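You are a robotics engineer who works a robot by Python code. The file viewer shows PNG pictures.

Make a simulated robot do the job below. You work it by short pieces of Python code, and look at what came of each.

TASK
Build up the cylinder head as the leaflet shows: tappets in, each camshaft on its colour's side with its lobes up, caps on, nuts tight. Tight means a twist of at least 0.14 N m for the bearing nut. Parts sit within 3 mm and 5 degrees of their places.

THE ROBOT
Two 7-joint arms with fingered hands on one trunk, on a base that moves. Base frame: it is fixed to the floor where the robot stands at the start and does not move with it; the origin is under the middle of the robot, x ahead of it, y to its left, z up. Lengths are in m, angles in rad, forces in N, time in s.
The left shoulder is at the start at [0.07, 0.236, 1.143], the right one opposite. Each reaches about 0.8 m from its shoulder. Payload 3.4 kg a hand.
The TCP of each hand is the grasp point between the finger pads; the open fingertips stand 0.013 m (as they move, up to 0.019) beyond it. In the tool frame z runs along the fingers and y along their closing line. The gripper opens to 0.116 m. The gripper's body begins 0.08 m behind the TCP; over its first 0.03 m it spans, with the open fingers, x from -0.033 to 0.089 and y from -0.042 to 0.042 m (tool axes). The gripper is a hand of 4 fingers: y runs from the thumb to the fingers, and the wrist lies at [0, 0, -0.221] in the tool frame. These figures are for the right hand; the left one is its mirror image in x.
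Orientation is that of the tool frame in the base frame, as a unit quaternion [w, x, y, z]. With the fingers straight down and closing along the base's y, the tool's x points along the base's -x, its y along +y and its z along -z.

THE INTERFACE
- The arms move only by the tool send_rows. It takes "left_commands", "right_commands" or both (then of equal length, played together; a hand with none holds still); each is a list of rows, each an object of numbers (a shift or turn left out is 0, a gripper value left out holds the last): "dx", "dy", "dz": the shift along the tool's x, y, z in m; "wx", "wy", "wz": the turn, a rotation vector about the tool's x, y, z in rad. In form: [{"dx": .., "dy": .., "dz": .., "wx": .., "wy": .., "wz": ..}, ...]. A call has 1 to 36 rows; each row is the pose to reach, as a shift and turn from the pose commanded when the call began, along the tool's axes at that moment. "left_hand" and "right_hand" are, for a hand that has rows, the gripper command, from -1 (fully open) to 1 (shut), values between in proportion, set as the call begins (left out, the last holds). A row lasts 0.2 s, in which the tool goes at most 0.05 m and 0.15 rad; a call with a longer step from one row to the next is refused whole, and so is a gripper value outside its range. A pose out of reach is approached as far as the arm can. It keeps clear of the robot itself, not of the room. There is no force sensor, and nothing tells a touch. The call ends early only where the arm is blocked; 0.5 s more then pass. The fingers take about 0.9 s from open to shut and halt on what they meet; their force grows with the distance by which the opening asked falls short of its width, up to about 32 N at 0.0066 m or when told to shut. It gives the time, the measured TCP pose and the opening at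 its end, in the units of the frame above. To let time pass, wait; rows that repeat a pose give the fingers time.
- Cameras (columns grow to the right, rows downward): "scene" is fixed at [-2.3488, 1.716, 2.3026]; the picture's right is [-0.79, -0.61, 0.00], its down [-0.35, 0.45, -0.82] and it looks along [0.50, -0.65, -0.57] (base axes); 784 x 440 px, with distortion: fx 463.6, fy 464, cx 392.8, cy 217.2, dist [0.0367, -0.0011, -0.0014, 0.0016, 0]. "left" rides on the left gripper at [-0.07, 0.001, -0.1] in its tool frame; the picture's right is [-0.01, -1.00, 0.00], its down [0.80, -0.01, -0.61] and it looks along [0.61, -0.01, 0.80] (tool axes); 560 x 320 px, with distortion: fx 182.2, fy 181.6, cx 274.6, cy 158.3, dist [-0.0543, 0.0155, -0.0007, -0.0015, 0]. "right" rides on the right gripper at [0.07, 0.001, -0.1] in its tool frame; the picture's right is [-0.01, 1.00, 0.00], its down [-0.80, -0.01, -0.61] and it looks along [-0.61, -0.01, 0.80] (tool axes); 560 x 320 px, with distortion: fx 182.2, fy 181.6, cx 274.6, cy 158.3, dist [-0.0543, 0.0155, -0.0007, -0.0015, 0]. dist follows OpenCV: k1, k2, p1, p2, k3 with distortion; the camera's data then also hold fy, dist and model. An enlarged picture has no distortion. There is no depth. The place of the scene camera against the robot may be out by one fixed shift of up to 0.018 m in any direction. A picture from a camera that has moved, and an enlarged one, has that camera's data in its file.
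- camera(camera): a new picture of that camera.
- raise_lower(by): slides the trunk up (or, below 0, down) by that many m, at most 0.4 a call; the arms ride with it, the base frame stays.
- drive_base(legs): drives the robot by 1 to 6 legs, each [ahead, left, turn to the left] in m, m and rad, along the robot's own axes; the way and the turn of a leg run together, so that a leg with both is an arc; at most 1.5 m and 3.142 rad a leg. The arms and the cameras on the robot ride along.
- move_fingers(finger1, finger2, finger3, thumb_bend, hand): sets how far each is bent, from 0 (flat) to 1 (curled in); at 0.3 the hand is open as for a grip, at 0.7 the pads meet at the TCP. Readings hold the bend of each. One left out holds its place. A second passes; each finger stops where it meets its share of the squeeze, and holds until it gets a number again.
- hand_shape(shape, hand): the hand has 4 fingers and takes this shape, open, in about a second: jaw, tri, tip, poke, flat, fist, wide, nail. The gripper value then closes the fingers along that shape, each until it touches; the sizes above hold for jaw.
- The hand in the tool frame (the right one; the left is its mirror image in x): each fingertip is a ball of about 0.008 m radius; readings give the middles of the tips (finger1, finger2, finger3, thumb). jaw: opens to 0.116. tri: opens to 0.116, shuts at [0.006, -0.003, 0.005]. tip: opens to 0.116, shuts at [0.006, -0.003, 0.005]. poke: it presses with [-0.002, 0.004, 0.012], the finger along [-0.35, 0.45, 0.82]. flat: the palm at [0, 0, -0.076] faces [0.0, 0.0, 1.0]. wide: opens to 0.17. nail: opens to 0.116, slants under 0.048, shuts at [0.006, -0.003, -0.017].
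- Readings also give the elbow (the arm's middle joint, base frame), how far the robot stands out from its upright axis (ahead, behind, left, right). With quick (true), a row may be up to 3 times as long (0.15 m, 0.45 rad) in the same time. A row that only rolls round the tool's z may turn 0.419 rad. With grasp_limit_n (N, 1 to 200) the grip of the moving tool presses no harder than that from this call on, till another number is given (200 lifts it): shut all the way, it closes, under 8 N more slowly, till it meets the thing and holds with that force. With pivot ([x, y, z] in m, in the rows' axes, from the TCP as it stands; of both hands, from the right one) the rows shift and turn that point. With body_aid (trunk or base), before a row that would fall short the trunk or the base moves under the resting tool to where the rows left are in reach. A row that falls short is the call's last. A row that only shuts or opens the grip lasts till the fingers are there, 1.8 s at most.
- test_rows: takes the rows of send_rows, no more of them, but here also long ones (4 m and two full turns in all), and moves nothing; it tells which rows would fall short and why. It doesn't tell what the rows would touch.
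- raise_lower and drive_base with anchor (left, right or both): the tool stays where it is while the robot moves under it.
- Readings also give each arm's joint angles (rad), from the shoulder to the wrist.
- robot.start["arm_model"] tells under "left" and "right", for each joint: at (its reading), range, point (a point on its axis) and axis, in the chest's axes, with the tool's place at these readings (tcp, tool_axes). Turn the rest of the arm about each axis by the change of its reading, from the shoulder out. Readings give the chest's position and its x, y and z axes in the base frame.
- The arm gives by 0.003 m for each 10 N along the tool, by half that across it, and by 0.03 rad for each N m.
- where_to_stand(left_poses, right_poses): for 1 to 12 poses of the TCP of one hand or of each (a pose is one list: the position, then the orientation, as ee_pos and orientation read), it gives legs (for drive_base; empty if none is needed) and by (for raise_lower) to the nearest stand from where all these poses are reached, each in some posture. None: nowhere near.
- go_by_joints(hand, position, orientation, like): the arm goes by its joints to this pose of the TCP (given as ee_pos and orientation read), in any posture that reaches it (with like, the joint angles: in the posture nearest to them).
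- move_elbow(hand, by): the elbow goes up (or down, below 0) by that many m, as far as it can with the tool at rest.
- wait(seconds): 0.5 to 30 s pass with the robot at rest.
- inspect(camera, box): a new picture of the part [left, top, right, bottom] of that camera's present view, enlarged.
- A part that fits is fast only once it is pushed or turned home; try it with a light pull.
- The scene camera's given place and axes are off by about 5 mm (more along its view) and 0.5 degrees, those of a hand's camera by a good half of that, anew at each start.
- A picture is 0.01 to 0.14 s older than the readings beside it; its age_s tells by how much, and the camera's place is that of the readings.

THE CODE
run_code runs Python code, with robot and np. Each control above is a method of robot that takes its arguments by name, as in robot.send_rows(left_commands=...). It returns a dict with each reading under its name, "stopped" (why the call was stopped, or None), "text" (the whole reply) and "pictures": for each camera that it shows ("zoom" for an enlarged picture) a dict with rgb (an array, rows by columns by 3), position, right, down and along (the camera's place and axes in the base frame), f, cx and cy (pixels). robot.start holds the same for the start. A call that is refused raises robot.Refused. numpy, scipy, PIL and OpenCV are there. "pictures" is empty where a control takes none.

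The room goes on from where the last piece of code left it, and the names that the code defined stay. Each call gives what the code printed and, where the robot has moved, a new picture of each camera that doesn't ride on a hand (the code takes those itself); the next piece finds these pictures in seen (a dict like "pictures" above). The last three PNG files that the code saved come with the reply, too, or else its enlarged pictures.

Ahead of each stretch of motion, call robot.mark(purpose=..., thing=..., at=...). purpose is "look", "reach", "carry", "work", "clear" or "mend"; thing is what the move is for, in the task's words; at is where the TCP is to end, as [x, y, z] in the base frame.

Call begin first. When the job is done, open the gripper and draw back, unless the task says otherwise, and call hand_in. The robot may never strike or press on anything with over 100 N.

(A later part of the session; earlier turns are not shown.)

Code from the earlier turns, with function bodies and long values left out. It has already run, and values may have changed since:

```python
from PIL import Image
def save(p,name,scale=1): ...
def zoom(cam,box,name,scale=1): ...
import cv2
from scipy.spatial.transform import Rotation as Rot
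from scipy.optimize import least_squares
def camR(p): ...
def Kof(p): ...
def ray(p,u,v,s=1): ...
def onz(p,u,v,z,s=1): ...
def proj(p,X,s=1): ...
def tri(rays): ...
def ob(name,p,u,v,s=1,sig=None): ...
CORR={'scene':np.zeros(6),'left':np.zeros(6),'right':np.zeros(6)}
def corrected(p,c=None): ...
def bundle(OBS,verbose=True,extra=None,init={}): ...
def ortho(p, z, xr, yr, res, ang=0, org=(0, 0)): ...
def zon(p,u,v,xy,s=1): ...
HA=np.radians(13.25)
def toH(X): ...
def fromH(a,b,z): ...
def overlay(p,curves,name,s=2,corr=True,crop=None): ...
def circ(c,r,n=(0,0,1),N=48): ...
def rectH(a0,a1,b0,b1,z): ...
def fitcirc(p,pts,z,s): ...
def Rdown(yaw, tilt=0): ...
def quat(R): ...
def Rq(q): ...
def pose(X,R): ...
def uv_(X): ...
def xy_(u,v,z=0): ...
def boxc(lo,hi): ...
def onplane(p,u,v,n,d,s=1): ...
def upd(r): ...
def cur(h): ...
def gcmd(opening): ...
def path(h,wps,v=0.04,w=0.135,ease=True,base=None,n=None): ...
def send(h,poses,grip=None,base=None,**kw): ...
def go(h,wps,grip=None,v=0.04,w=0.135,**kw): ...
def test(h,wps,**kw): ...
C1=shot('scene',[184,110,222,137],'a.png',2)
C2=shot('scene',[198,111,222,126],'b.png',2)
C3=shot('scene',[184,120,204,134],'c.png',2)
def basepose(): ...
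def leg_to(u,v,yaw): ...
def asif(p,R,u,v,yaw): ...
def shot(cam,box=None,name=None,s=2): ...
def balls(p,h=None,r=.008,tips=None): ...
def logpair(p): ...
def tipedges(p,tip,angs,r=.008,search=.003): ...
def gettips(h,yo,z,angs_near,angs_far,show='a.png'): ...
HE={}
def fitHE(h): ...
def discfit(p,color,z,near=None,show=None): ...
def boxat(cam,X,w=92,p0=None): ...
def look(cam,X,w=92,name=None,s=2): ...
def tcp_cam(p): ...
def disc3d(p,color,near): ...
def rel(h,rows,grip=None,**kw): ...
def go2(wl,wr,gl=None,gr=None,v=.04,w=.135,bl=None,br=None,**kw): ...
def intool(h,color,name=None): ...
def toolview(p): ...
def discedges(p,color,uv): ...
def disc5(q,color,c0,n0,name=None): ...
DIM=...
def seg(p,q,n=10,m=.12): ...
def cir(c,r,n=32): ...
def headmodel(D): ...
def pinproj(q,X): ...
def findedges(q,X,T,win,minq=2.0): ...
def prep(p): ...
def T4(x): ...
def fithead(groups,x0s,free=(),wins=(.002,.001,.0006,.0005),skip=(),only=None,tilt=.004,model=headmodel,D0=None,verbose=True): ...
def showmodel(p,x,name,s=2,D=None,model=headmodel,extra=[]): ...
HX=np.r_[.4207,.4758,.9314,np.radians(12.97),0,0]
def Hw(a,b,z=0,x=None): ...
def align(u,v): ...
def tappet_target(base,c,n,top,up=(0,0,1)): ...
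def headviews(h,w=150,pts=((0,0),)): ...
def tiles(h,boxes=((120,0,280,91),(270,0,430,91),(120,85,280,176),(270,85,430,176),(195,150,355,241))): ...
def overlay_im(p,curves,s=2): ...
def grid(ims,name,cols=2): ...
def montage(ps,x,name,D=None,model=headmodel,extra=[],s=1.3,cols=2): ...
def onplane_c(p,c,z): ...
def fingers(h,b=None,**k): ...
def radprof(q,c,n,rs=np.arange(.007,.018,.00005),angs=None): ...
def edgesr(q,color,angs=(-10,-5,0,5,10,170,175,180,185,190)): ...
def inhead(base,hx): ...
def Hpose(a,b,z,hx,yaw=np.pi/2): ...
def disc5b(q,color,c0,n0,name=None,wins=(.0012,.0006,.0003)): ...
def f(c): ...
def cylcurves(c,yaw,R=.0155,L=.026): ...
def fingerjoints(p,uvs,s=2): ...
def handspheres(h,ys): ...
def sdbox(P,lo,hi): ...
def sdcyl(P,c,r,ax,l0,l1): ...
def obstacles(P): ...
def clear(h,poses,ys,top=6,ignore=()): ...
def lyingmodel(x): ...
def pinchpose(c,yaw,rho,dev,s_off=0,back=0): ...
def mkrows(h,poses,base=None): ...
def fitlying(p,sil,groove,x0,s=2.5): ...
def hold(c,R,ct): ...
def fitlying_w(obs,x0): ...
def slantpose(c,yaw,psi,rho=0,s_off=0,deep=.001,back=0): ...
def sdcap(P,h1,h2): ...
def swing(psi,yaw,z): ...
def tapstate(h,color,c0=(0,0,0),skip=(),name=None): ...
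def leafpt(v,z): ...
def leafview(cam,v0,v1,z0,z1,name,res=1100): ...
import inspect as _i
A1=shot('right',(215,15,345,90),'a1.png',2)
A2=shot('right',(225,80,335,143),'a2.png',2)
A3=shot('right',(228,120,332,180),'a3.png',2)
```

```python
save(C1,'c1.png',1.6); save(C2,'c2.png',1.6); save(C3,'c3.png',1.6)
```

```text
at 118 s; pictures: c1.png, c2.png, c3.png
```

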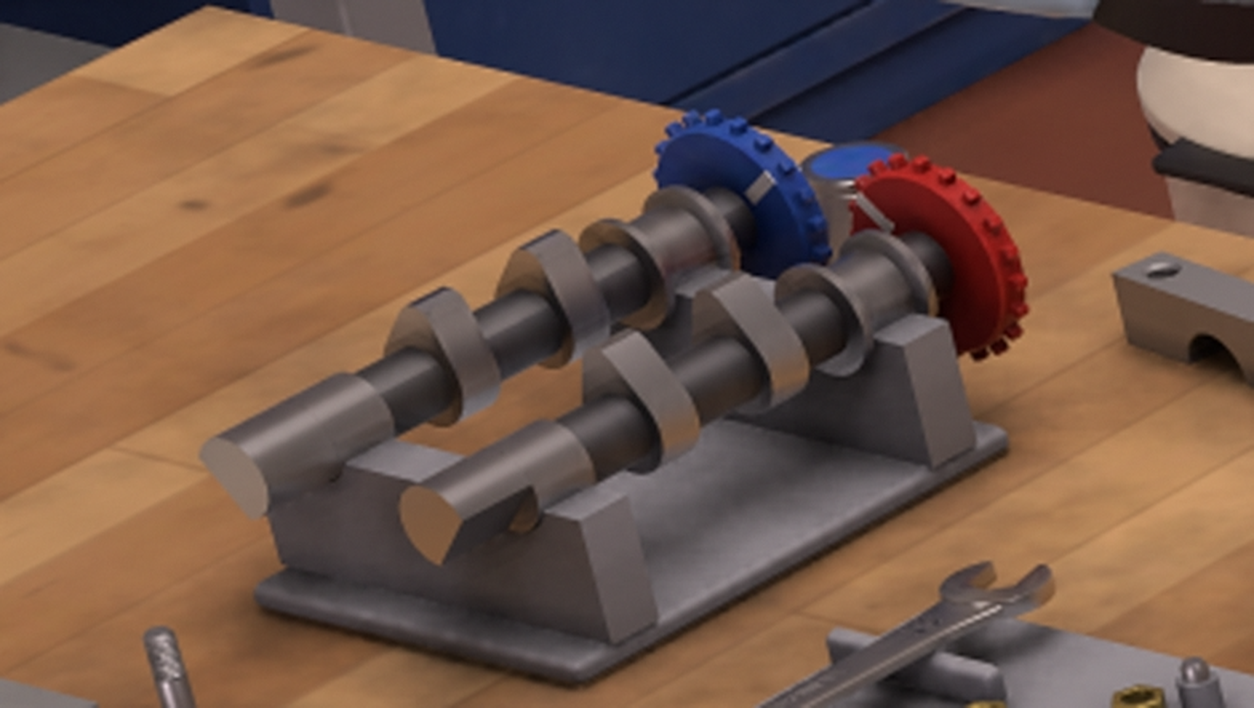

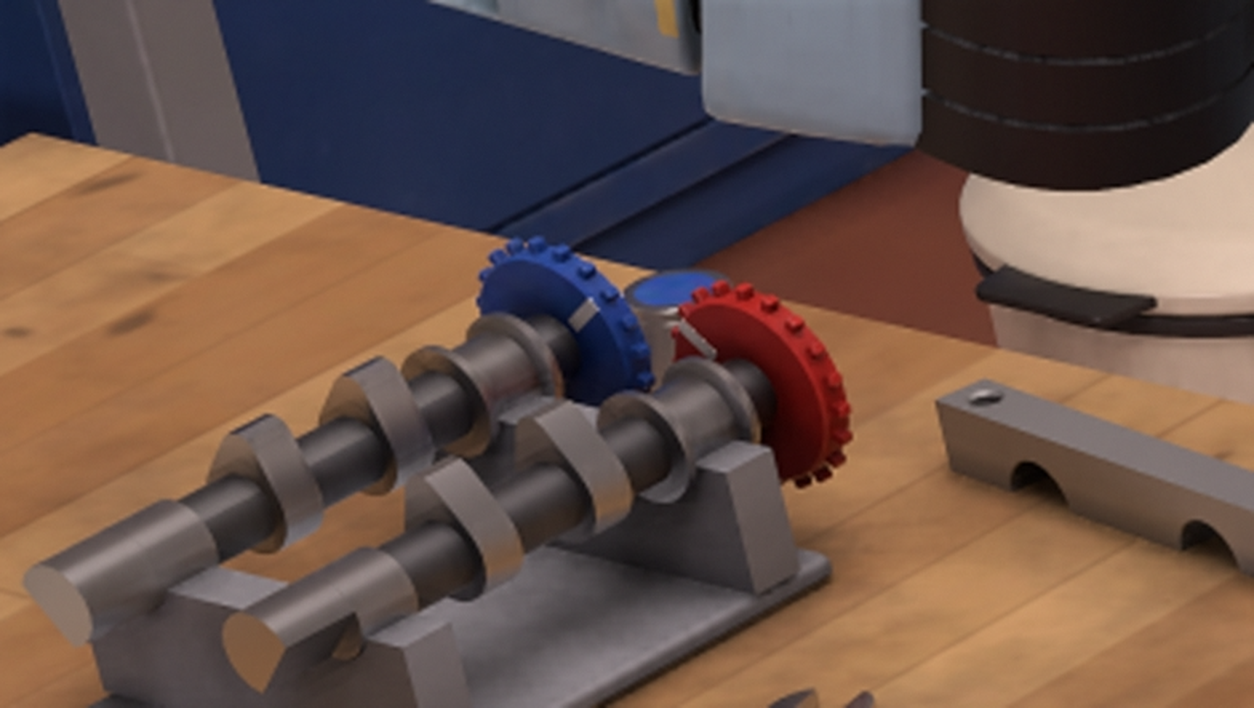

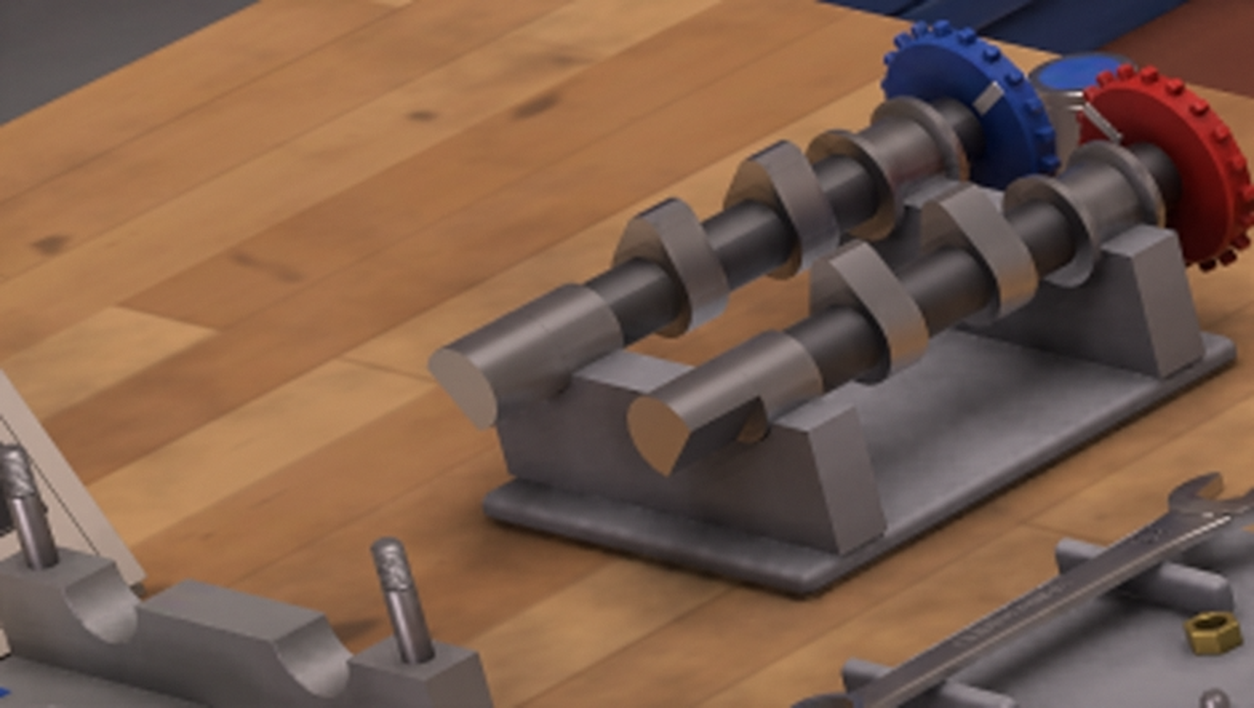

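```python
O1=look('scene',Hw(0,.09,.01),w=50,name='o1.png',s=1.8)
pl=shot('left',name='l.png',s=2.5)
```

```text
at 118 s; pictures: o1.png, l.png
```

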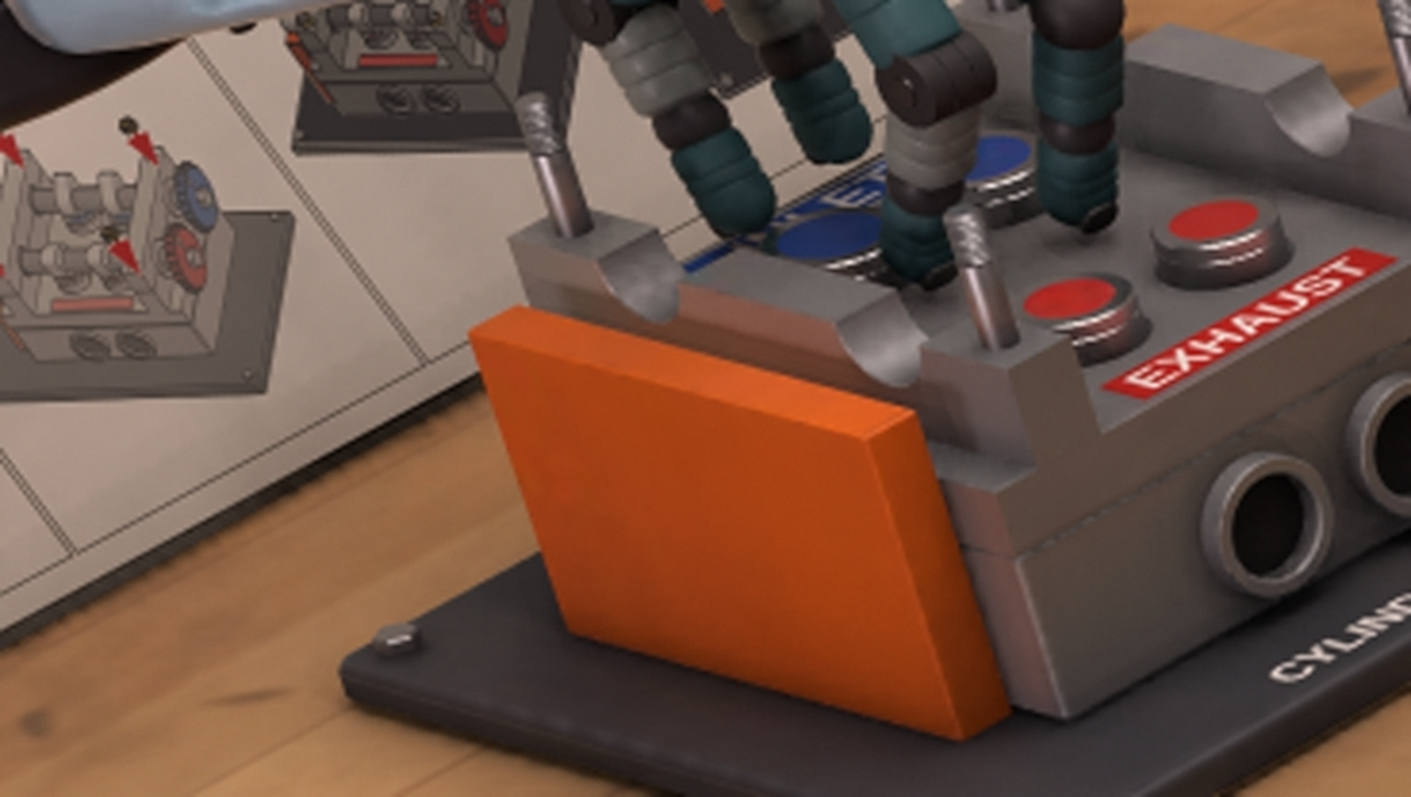

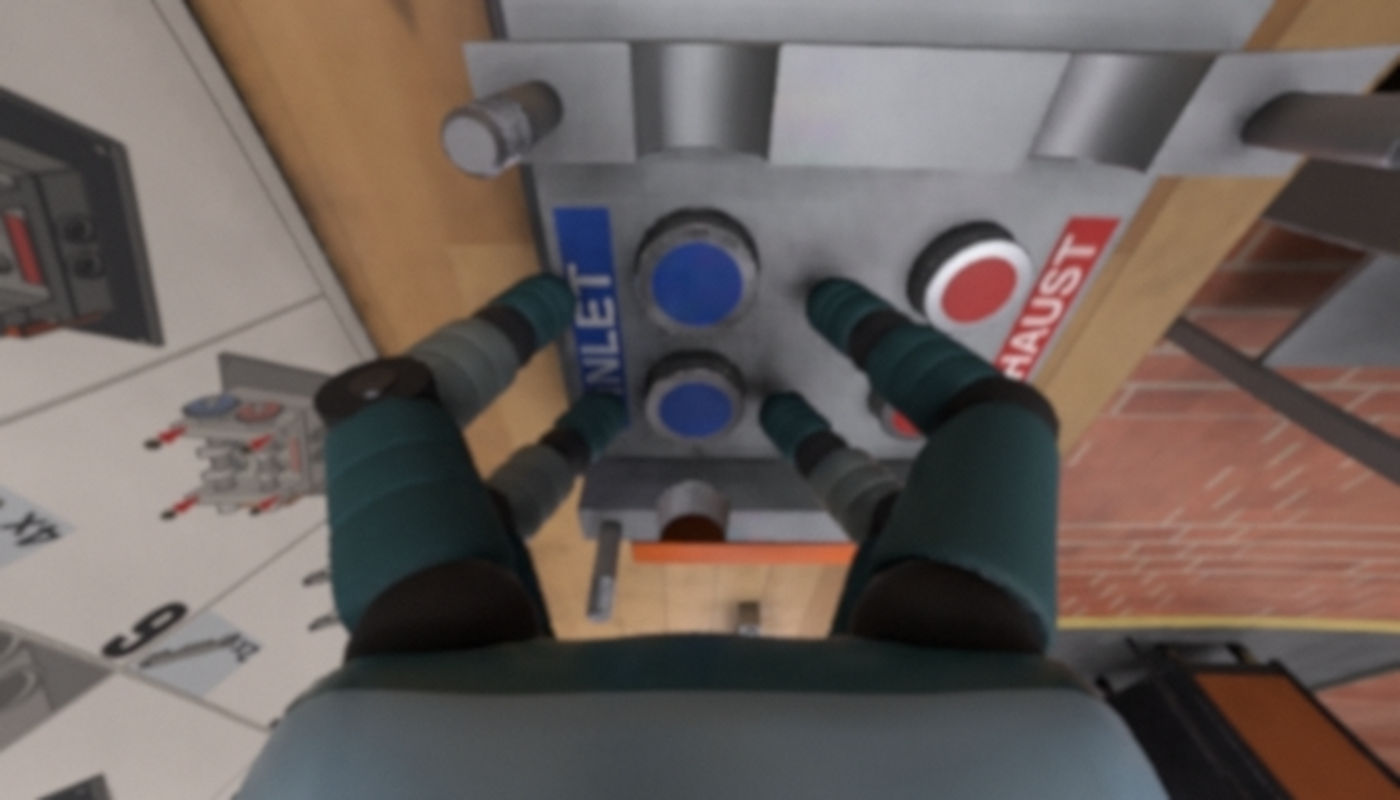

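```python
L1=shot('left',(225,185,345,253),'l1.png',2)
xs,_=fithead([[O1]],[HX],only=('wend','wall','wmid','sad','stud','dout'),wins=(.004,.002,.001,.001))
xO=xs[0]
xs,_=fithead([tiles('left')],[HX]); xL=xs[0]
def plate(A,b0,b1,h): return np.array([[A,b0,h],[A,b1,h],[-A,b1,h],[-A,b0,h],[A,b0,h]])
R,t=T4(xO); overlay(O1,[a[0]@R.T+t for a in headmodel(DIM).values()]+[plate(.06,.085,.1,.017)@R.T+t],'o1.png',1.8)
R,t=T4(xL); overlay(L1,[a[0]@R.T+t for a in headmodel(DIM).values()]+[plate(.06,.085,.1,.017)@R.T+t],'l1.png',2)
```

```text
pose [0.4281 0.4722 0.9277] yaw 13.05 tilt [-0.01  0.11] sd mm [1.83 0.82 0.88]
edges 155 inliers 149 med px 0.16
pose [0.4195 0.4779 0.9288] yaw 12.79 tilt [-0.05 -0.02] sd mm [0.01 0.04 0.04]
edges 195 inliers 147 med px 0.33
at 118 s; pictures: o1.png, l1.png
```

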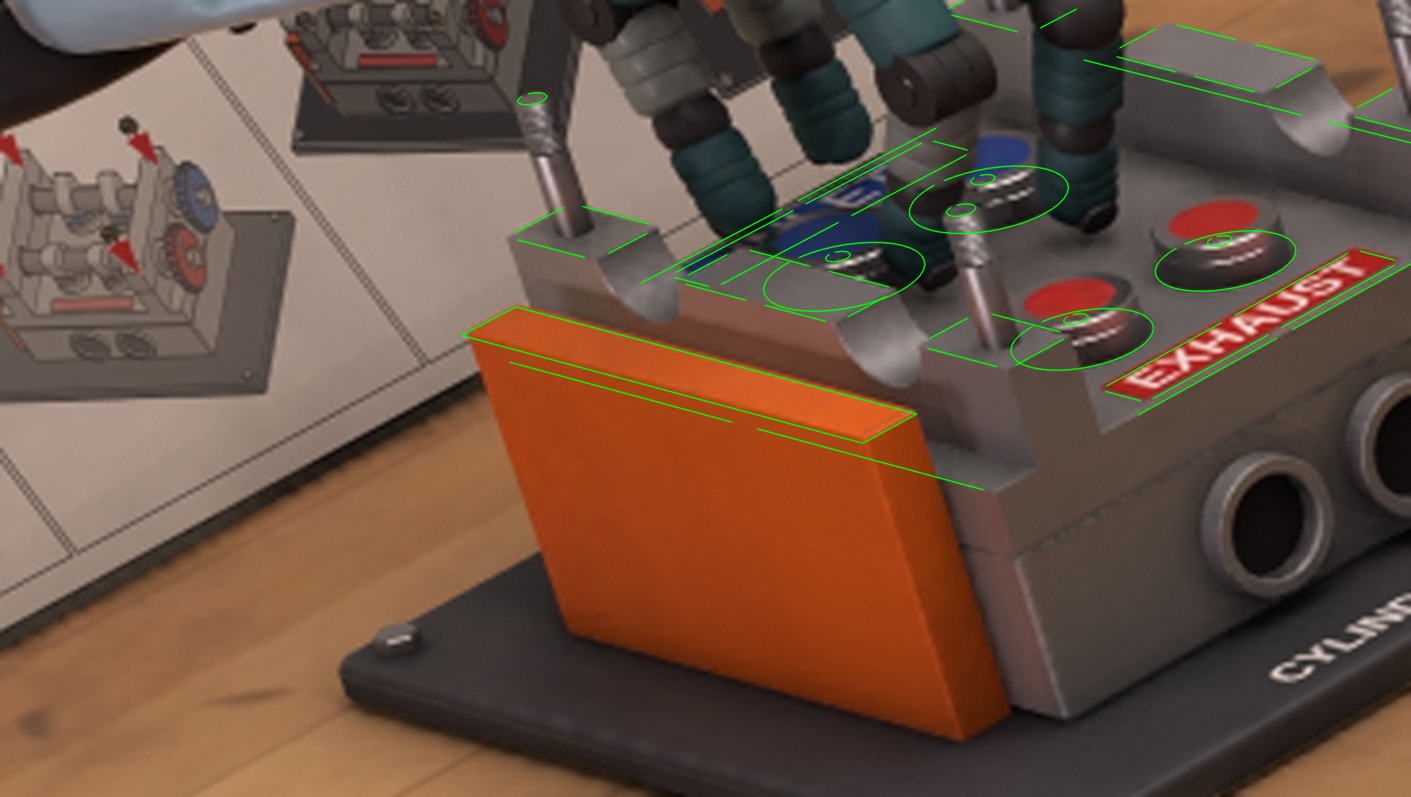

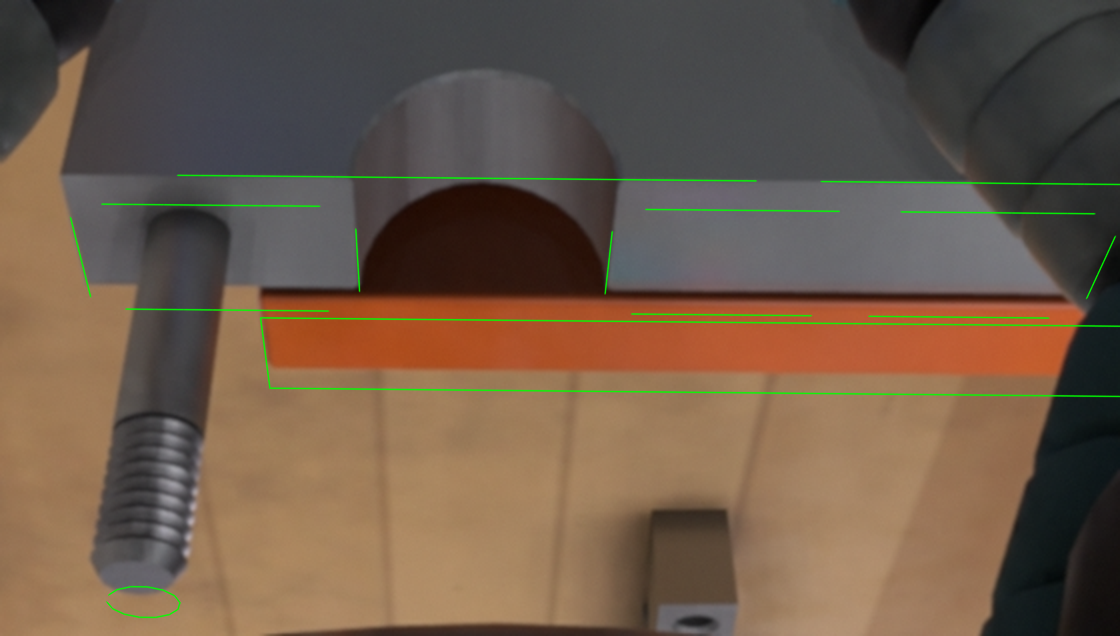

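```python
shot('left',(45,135,140,215),'lf1.png',2.4); shot('left',(0,30,90,145),'lf2.png',2.4)
shot('scene',(132,138,152,150),'lf3.png',1.6);
```

```text
at 118 s; pictures: lf1.png, lf2.png, lf3.png
```

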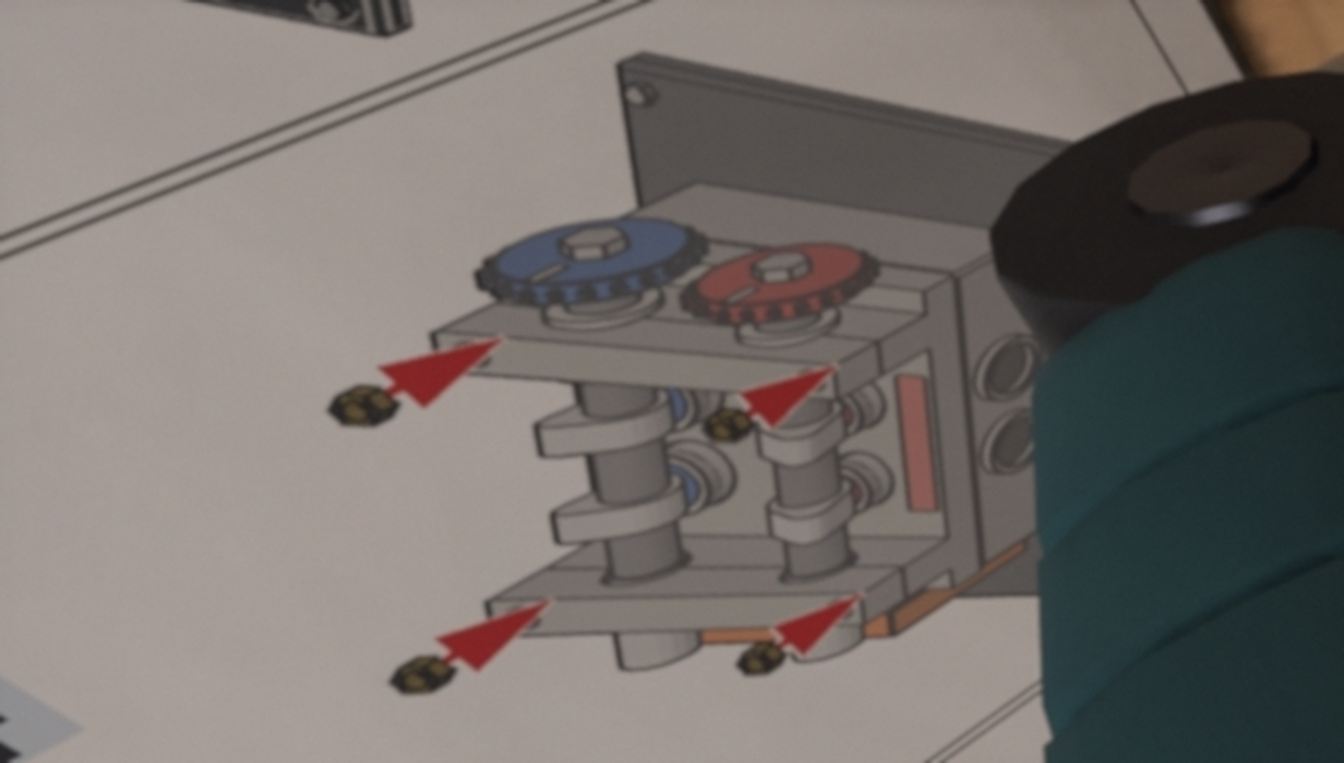

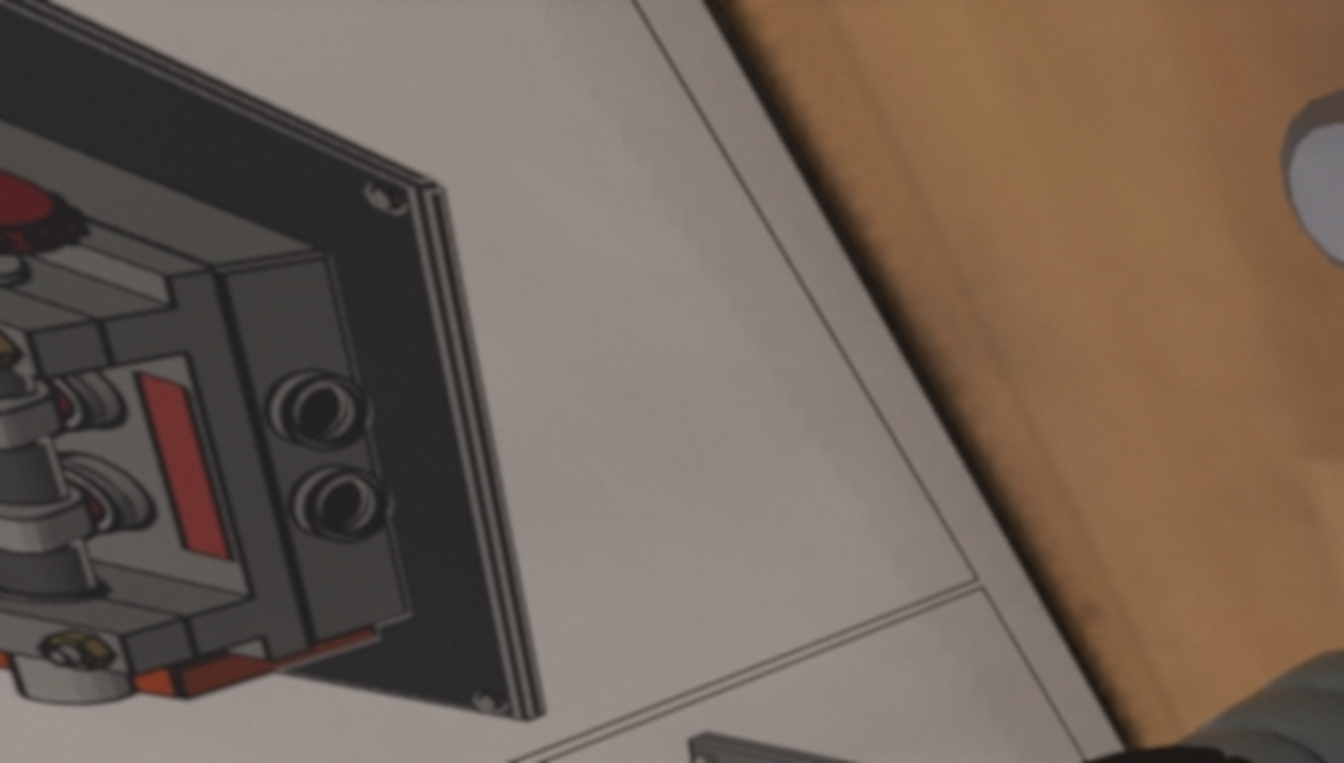

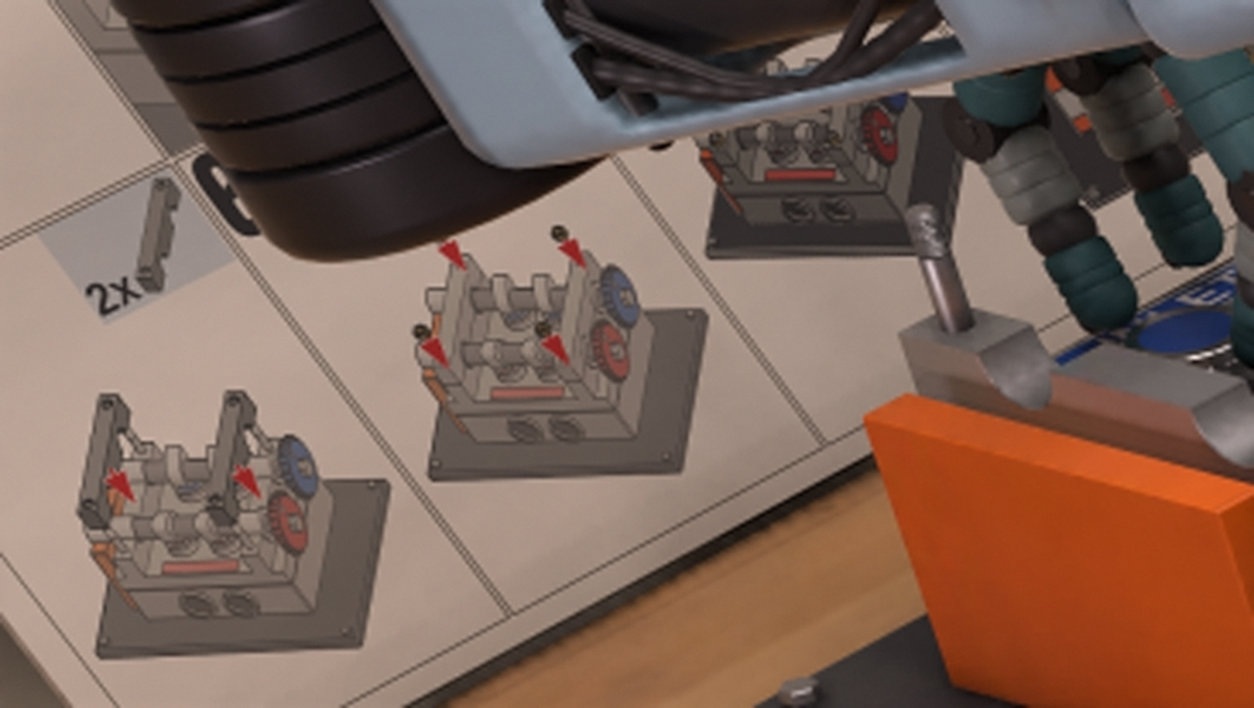

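```python
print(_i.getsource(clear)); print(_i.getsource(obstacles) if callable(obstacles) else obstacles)
import re
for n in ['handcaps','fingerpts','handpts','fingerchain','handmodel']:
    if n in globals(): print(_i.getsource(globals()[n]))
zA=0.92
def uvz(p,x,y,z,s=2): return np.round(uv_(onz(corrected(p),x,y,z,s)),4)
print('hex end',uvz(A1,300,66,zA+.008),'spr out',uvz(A1,300,121,zA+.029),'spr in',uvz(A1,300,222,zA+.029))
print('fl1',uvz(A1,315,335,zA+.016),uvz(A1,315,363,zA+.016),'fl2',uvz(A1,330,526,zA+.016),uvz(A1,330,552,zA+.016))
print('spr sides',uvz(A1,108,172,zA),uvz(A1,498,172,zA),'teeth',uvz(A1,84,172,zA),uvz(A1,524,172,zA))
print('red spr',uvz(A1,630,170,zA),uvz(A1,1027,170,zA))
print('journal',uvz(A1,248,430,zA),uvz(A1,400,430,zA),'flange',uvz(A1,211,335,zA),uvz(A1,428,335,zA))
print('core',uvz(A2,243,340,zA),uvz(A2,379,340,zA),'lobe base',uvz(A2,196,160,zA),uvz(A2,400,160,zA))
print('lobe roots',uvz(A2,298,152,zA+.01),uvz(A2,318,443,zA+.01),'noses',uvz(A2,305,182,zA+.022),uvz(A2,315,291,zA+.022),uvz(A2,325,483,zA+.022),uvz(A2,330,572,zA+.022))
print('left journal',uvz(A3,322,277,zA+.012),uvz(A3,337,519,zA+.012),'red',uvz(A3,790,274,zA+.012),uvz(A3,768,515,zA+.012))
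```

```text
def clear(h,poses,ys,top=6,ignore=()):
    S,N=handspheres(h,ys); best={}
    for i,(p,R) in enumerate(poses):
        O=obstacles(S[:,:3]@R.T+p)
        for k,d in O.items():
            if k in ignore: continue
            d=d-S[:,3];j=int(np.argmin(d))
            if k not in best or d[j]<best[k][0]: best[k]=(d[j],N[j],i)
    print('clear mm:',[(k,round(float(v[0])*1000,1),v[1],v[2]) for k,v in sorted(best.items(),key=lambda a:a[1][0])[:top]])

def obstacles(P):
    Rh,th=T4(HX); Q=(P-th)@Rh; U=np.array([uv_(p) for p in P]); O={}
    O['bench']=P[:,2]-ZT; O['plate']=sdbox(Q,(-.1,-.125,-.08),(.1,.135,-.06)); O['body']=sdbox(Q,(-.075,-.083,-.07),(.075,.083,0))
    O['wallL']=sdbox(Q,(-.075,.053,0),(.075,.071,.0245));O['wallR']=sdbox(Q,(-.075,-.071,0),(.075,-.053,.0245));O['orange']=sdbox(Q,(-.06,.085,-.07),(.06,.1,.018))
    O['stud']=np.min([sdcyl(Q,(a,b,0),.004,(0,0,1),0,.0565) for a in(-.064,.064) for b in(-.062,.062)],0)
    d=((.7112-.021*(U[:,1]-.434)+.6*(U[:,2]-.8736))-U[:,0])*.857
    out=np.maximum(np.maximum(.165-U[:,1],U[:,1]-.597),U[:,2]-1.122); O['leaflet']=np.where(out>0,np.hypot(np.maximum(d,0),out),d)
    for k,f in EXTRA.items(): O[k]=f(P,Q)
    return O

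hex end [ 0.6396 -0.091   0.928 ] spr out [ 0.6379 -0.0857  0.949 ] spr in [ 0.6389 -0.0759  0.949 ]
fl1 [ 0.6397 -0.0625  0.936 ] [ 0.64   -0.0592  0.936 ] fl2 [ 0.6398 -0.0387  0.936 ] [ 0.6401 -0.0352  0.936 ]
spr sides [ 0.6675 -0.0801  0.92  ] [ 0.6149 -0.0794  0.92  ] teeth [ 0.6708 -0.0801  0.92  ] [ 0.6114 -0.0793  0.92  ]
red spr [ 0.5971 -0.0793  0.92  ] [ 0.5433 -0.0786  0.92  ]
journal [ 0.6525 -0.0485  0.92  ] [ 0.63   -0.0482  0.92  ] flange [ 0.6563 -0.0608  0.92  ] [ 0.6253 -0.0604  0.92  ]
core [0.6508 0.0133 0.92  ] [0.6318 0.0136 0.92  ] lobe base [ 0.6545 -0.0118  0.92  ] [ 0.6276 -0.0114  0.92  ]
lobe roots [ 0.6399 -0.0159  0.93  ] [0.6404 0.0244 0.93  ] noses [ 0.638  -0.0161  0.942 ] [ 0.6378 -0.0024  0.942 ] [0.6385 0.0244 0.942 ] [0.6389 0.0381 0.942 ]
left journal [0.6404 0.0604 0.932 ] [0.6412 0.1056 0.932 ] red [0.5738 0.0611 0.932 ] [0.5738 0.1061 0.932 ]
at 118 s; pictures: none, as the robot has not moved
```

```python
SD=dict(rc=.01,rj=.012,rf=.016,rl=.014,rn=.008,en=.014,rs=.0275,l0=.014,l1=.028,j0=.0515,e=.0985,f0=-.048,f1=-.0515,f2=-.0725,f3=-.076,s0=-.0905,s1=-.1005,d=.007)
def Tsh(x):
    "shaft frame: y along the axis to the D end, z toward the lobes' noses; x=[pos,yaw,pitch,roll]"
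    return (Rot.from_euler('z',x[3])*Rot.from_euler('x',x[4])*Rot.from_euler('y',x[5])).as_matrix(),np.array(x[:3])
def shaftmodel(D,c):
    "edges seen from camera place c (shaft frame)"
    M={}; dd=np.hypot(c[0],c[2]); a0=np.arctan2(c[0],c[2])
    def P(r,t,b,e=0): t=np.atleast_1d(t); return np.c_[r*np.sin(t),np.full(len(t),b),e+r*np.cos(t)]
    def sil(k,r,b0,b1,n=6):
        for s in(1,-1):
            t=a0+s*np.arccos(r/dd); M[k+str(s)]=seg(P(r,t,b0)[0],P(r,t,b1)[0],n,.15)
    def arc(k,r,b,half=1.2,n=14,e=0,mid=None):
        t=(a0 if mid is None else mid)+np.linspace(-half,half,n); M[k]=(P(r,t,b,e),np.c_[np.cos(t),0*t,-np.sin(t)])
    sil('coreA',D['rc'],D['s0'],D['f3'],4); sil('coreB',D['rc'],D['f0'],-D['l1']); sil('coreC',D['rc'],-D['l0'],D['l0'],8); sil('coreD',D['rc'],D['l1'],D['j0'])
    sil('jR',D['rj'],D['f2'],D['f1']); sil('jL',D['rj'],D['j0'],.075)
    for k in('f0','f1','f2','f3'): arc('fl'+k,D['rf'],D[k])
    arc('jLa',D['rj'],D['j0']); arc('jLe',D['rj'],D['e'],.8,10)
    arc('spr0',D['rs'],D['s0'],1.1,20); arc('spr1',D['rs'],D['s1'],1.1,20)
    g=np.arccos((D['rl']-D['rn'])/D['en'])
    for i,b in enumerate((-D['l1'],-D['l0'],D['l0'],D['l1'])):
        arc('nose%d'%i,D['rn'],b,g*.9,9,D['en'],0)
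        for s in(1,-1): M['flank%d%d'%(i,s)]=seg(P(D['rl'],s*g,b)[0],P(D['rn'],s*g,b,D['en'])[0],5,.1)
    for k,b0,b1 in(('A',-D['l1'],-D['l0']),('B',D['l0'],D['l1'])):
        for s in(1,-1):
            t=a0+s*np.arccos(D['rl']/dd)
            if abs((t+np.pi)%(2*np.pi)-np.pi)>g-.1: M['base'+k+str(s)]=seg(P(D['rl'],t,b0)[0],P(D['rl'],t,b1)[0],4,.2)
    return M
def fitshaft(ps,x0,free=(),wins=(.002,.001,.0006,.0005),skip=(),D0=None,sp=.01,verbose=True):
    D=dict(D0 or SD); x=np.array(x0,float); Q=[prep(p) for p in ps]
    for win in wins:
        R,t=Tsh(x); E=[]
        for q in Q:
            c=R.T@(q['position']-t); M=shaftmodel(D,c); keys=[k for k in M if not any(k.startswith(s) for s in skip)]
            X=np.vstack([M[k][0] for k in keys]);T=np.vstack([M[k][1] for k in keys]); e=findedges(q,X@R.T+t,T@R.T,win)
            if e: E.append((q,c,keys,np.array([a[0] for a in e]),np.array([a[1] for a in e]),np.array([a[2] for a in e])))
        def f(v):
            D2=dict(D);D2.update(zip(free,v[6:])); R,t=Tsh(v); out=[]
            for q,c,keys,idx,uv,n in E:
                M=shaftmodel(D2,c); X=np.vstack([M[k][0] for k in keys]); out.append(((pinproj(q,X[idx]@R.T+t)[0]-uv)*n).sum(1)/.4)
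            out.append([(v[4]-x0[4])/sp]); out.append((v[6:]-np.array([D[k] for k in free]))/.003); return np.concatenate(out)
        s=least_squares(f,np.r_[x,[D[k] for k in free]],loss='cauchy',f_scale=max(1,win/.0005),x_scale=np.r_[[.001]*3,.01,.01,.05,[.001]*len(free)])
        x=s.x[:6]; D.update(zip(free,s.x[6:]))
    sd=np.sqrt(np.diag(np.linalg.pinv(s.jac.T@s.jac)))
    if verbose:
        print('shaft',np.round(x[:3],4),'uv',np.round(uv_(x[:3])[:2],4),'yaw,pitch,roll',np.round(np.degrees(x[3:]),2),'sd',np.round(sd[:3]*1000,2),np.round(np.degrees(sd[3:6]),2),'n',len(s.fun),int((abs(s.fun)<2).sum()))
        if free: print({k:round(D[k]*1000,2) for k in free})
    return x,D
def shaftcurves(p,x,D=None):
    R,t=Tsh(x); c=R.T@(corrected(p)['position']-t); return [a[0]@R.T+t for a in shaftmodel(D or SD,c).values()]
KS=[shot('right',b) for b in((215,15,305,66),(255,15,345,66),(225,55,335,118),(225,85,335,148),(228,120,332,180))]
xb=np.r_[xy_(.642,.0142,.910),HA,0,0]; xr=np.r_[xy_(.5695,.0145,.910),HA,0,0]
grid([overlay_im(p,shaftcurves(p,xb)+shaftcurves(p,xr),1.4) for p in (KS[0],KS[2],KS[3],KS[4])],'m.png')
```

```text
at 118 s; pictures: m.png
```

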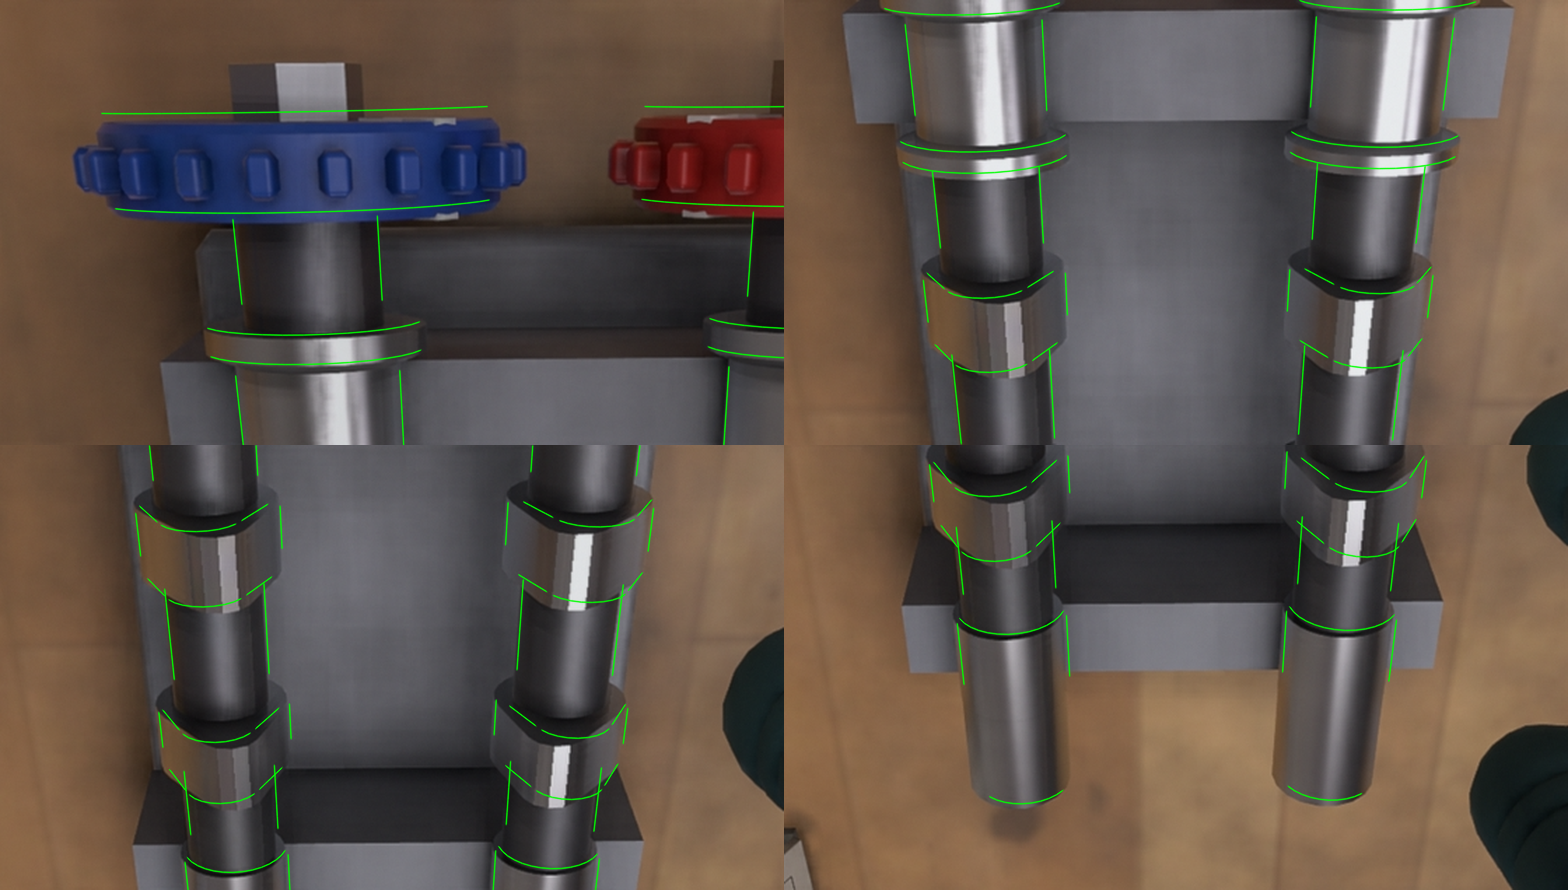

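```python
xb=np.r_[xy_(.6415,.0152,.910),HA,0,0]; xr=np.r_[xy_(.5695,.0155,.910),HA,0,0]
fr=('rc','rf','rl','rn','en','rs','l0','j0','e','f0','f1','f2','f3','s0','s1','rj')
xb,Db=fitshaft(KS,xb,wins=(.0015,.001),sp=.002); xr,Dr=fitshaft(KS,xr,wins=(.0015,.001),sp=.002)
xb,Db=fitshaft(KS,xb,free=fr,wins=(.001,.0006,.0005),sp=.002); xr,Dr=fitshaft(KS,xr,free=fr,wins=(.001,.0006,.0005),sp=.002)
grid([overlay_im(p,shaftcurves(p,xb,Db)+shaftcurves(p,xr,Dr),1.4) for p in (KS[0],KS[2],KS[3],KS[4])],'m.png')
```

```text
shaft [0.6218 0.1623 0.9097] uv [0.6425 0.0155] yaw,pitch,roll [ 12.9    0.42 -10.09] sd [0.01 0.03 0.07] [0.02 0.06 0.26] n 388 258
shaft [0.5512 0.1461 0.9101] uv [0.57   0.0159] yaw,pitch,roll [12.9   0.35 10.44] sd [0.02 0.03 0.07] [0.02 0.05 0.24] n 391 282
shaft [0.6217 0.1617 0.9116] uv [0.6422 0.0148] yaw,pitch,roll [12.89  0.38 -9.94] sd [0.02 0.15 0.35] [0.02 0.11 0.14] n 411 380
{'rc': np.float64(9.82), 'rf': np.float64(15.82), 'rl': np.float64(13.86), 'rn': np.float64(6.21), 'en': np.float64(16.29), 'rs': np.float64(25.09), 'l0': np.float64(13.94), 'j0': np.float64(51.17), 'e': np.float64(97.5), 'f0': np.float64(-47.7), 'f1': np.float64(-50.99), 'f2': np.float64(-72.87), 'f3': np.float64(-76.15), 's0': np.float64(-89.8), 's1': np.float64(-99.9), 'rj': np.float64(11.92)}
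shaft [0.5517 0.1455 0.9119] uv [0.5703 0.0152] yaw,pitch,roll [12.92  0.29 10.3 ] sd [0.1  0.13 0.36] [0.03 0.12 0.14] n 402 375
{'rc': np.float64(9.83), 'rf': np.float64(15.79), 'rl': np.float64(13.99), 'rn': np.float64(6.19), 'en': np.float64(16.51), 'rs': np.float64(25.68), 'l0': np.float64(13.93), 'j0': np.float64(51.36), 'e': np.float64(97.78), 'f0': np.float64(-47.61), 'f1': np.float64(-50.9), 'f2': np.float64(-71.95), 'f3': np.float64(-76.08), 's0': np.float64(-89.78), 's1': np.float64(-99.81), 'rj': np.float64(11.87)}
at 118 s; pictures: m.png
```

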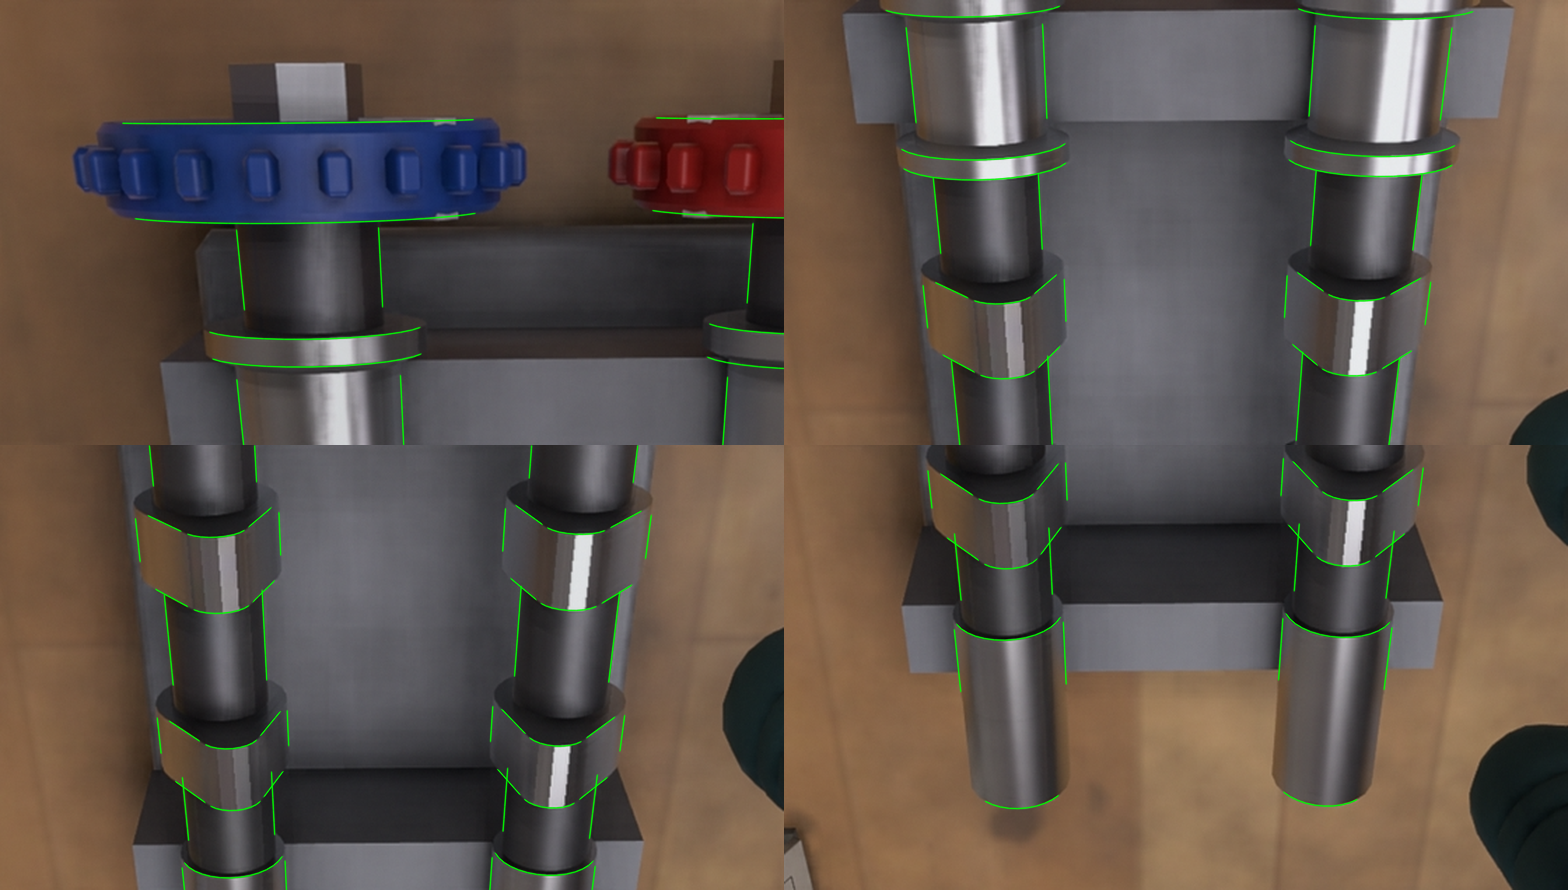

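```python
SD.update(rc=.00985,rf=.01585,rl=.01395,rn=.0062,en=.0164,rs=.0262,j0=.0513,e=.0977,f0=-.0477,f1=-.051,f2=-.073,f3=-.0763,s0=-.0899,s1=-.1,rj=.0119)
xb,_=fitshaft(KS,xb,sp=.002,wins=(.0006,.0005)); xr,_=fitshaft(KS,xr,sp=.002,wins=(.0006,.0005))
def oncyl(p,px,py,s,x,r):
    o,d=ray(corrected(p),px,py,s); R,t=Tsh(np.r_[x[:5],0]); o=R.T@(o-t);d=R.T@d
    a=d[0]**2+d[2]**2;b=o[0]*d[0]+o[2]*d[2];c=o[0]**2+o[2]**2-r*r; k=(-b-np.sqrt(max(b*b-a*c,0)))/a; P=o+k*d; return round(float(np.degrees(np.arctan2(P[0],P[2]))),1),round(P[1]*1000,1)
print('blue mark',[oncyl(A1,446,123,2,xb,r) for r in(.026,.027,.028)],[oncyl(A1,448,215,2,xb,r) for r in(.026,.027,.028)])
print('red mark',[oncyl(A1,693,121,2,xr,r) for r in(.026,.027,.028)],[oncyl(A1,688,213,2,xr,r) for r in(.026,.027,.028)])
for r in(.0088,.0092,.0098):
    print('hex',r,[oncyl(A1,a,68,2,xb,r)[0] for a in(236,280,349,364)],[oncyl(A1,a,64,2,xr,r)[0] for a in(765,787,853,897)])
print('teeth',[oncyl(A1,a,175,2,xb,.0305)[0] for a in(140,196,265,339,406,462)],[oncyl(A1,a,170,2,xr,.0305)[0] for a in(676,734,804,879,945,999)])
def onface(p,px,py,s,x,b):
    o,d=ray(corrected(p),px,py,s); R,t=Tsh(np.r_[x[:5],0]); o=R.T@(o-t);d=R.T@d; P=o+d*(b-o[1])/d[1]; return P[[0,2]]*1000
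Z1=look('scene',xy_(.606,.11,.91),w=18)
print(C1['f'],Z1['f'])
xs_b,_=fitshaft([C1],xb+np.r_[.004,-.002,0,0,0,0],wins=(.004,.002,.001,.001),sp=.001,skip=('spr1','flf3','flf1','jLe'))
xs_r,_=fitshaft([C1],xr+np.r_[.004,-.002,0,0,0,0],wins=(.004,.002,.001,.001),sp=.001,skip=('spr1','flf3','flf1','jLe'))
overlay(C1,shaftcurves(C1,xs_b)+shaftcurves(C1,xs_r),'c1.png',2)
```

```text
shaft [0.6217 0.1618 0.9113] uv [0.6423 0.015 ] yaw,pitch,roll [12.9   0.41 -9.95] sd [0.02 0.03 0.06] [0.02 0.04 0.14] n 396 363
shaft [0.5515 0.1457 0.9115] uv [0.5703 0.0154] yaw,pitch,roll [12.89  0.41 10.35] sd [0.02 0.03 0.06] [0.02 0.04 0.14] n 395 367
blue mark [(-50.8, np.float64(-99.9)), (-48.4, np.float64(-99.9)), (-46.2, np.float64(-99.9))] [(-50.5, np.float64(-90.0)), (-48.1, np.float64(-90.1)), (-46.0, np.float64(-90.2))]
red mark [(50.4, np.float64(-99.9)), (48.4, np.float64(-99.9)), (46.5, np.float64(-99.9))] [(50.4, np.float64(-90.0)), (48.4, np.float64(-90.1)), (46.5, np.float64(-90.2))]
hex 0.0088 [67.4, 10.6, -54.0, -86.0] [98.2, 50.5, -8.9, -77.8]
hex 0.0092 [59.7, 9.8, -51.2, -75.4] [81.5, 48.4, -8.0, -61.2]
hex 0.0098 [52.3, 8.8, -47.6, -66.9] [72.3, 45.5, -6.8, -51.9]
teeth [37.6, 20.7, 3.6, -13.5, -29.9, -46.6] [47.1, 30.7, 13.9, -3.3, -19.9, -36.9]
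7406.2 7406.2
shaft [0.6249 0.1617 0.9098] uv [0.6453 0.0142] yaw,pitch,roll [ 13.12   0.06 -10.14] sd [5.39 2.87 2.51] [0.14 0.08 0.35] n 123 115
shaft [0.5528 0.1467 0.911 ] uv [0.5717 0.0161] yaw,pitch,roll [13.23  0.11  9.72] sd [5.05 2.79 2.41] [0.14 0.07 0.46] n 126 116
at 118 s; pictures: c1.png
```

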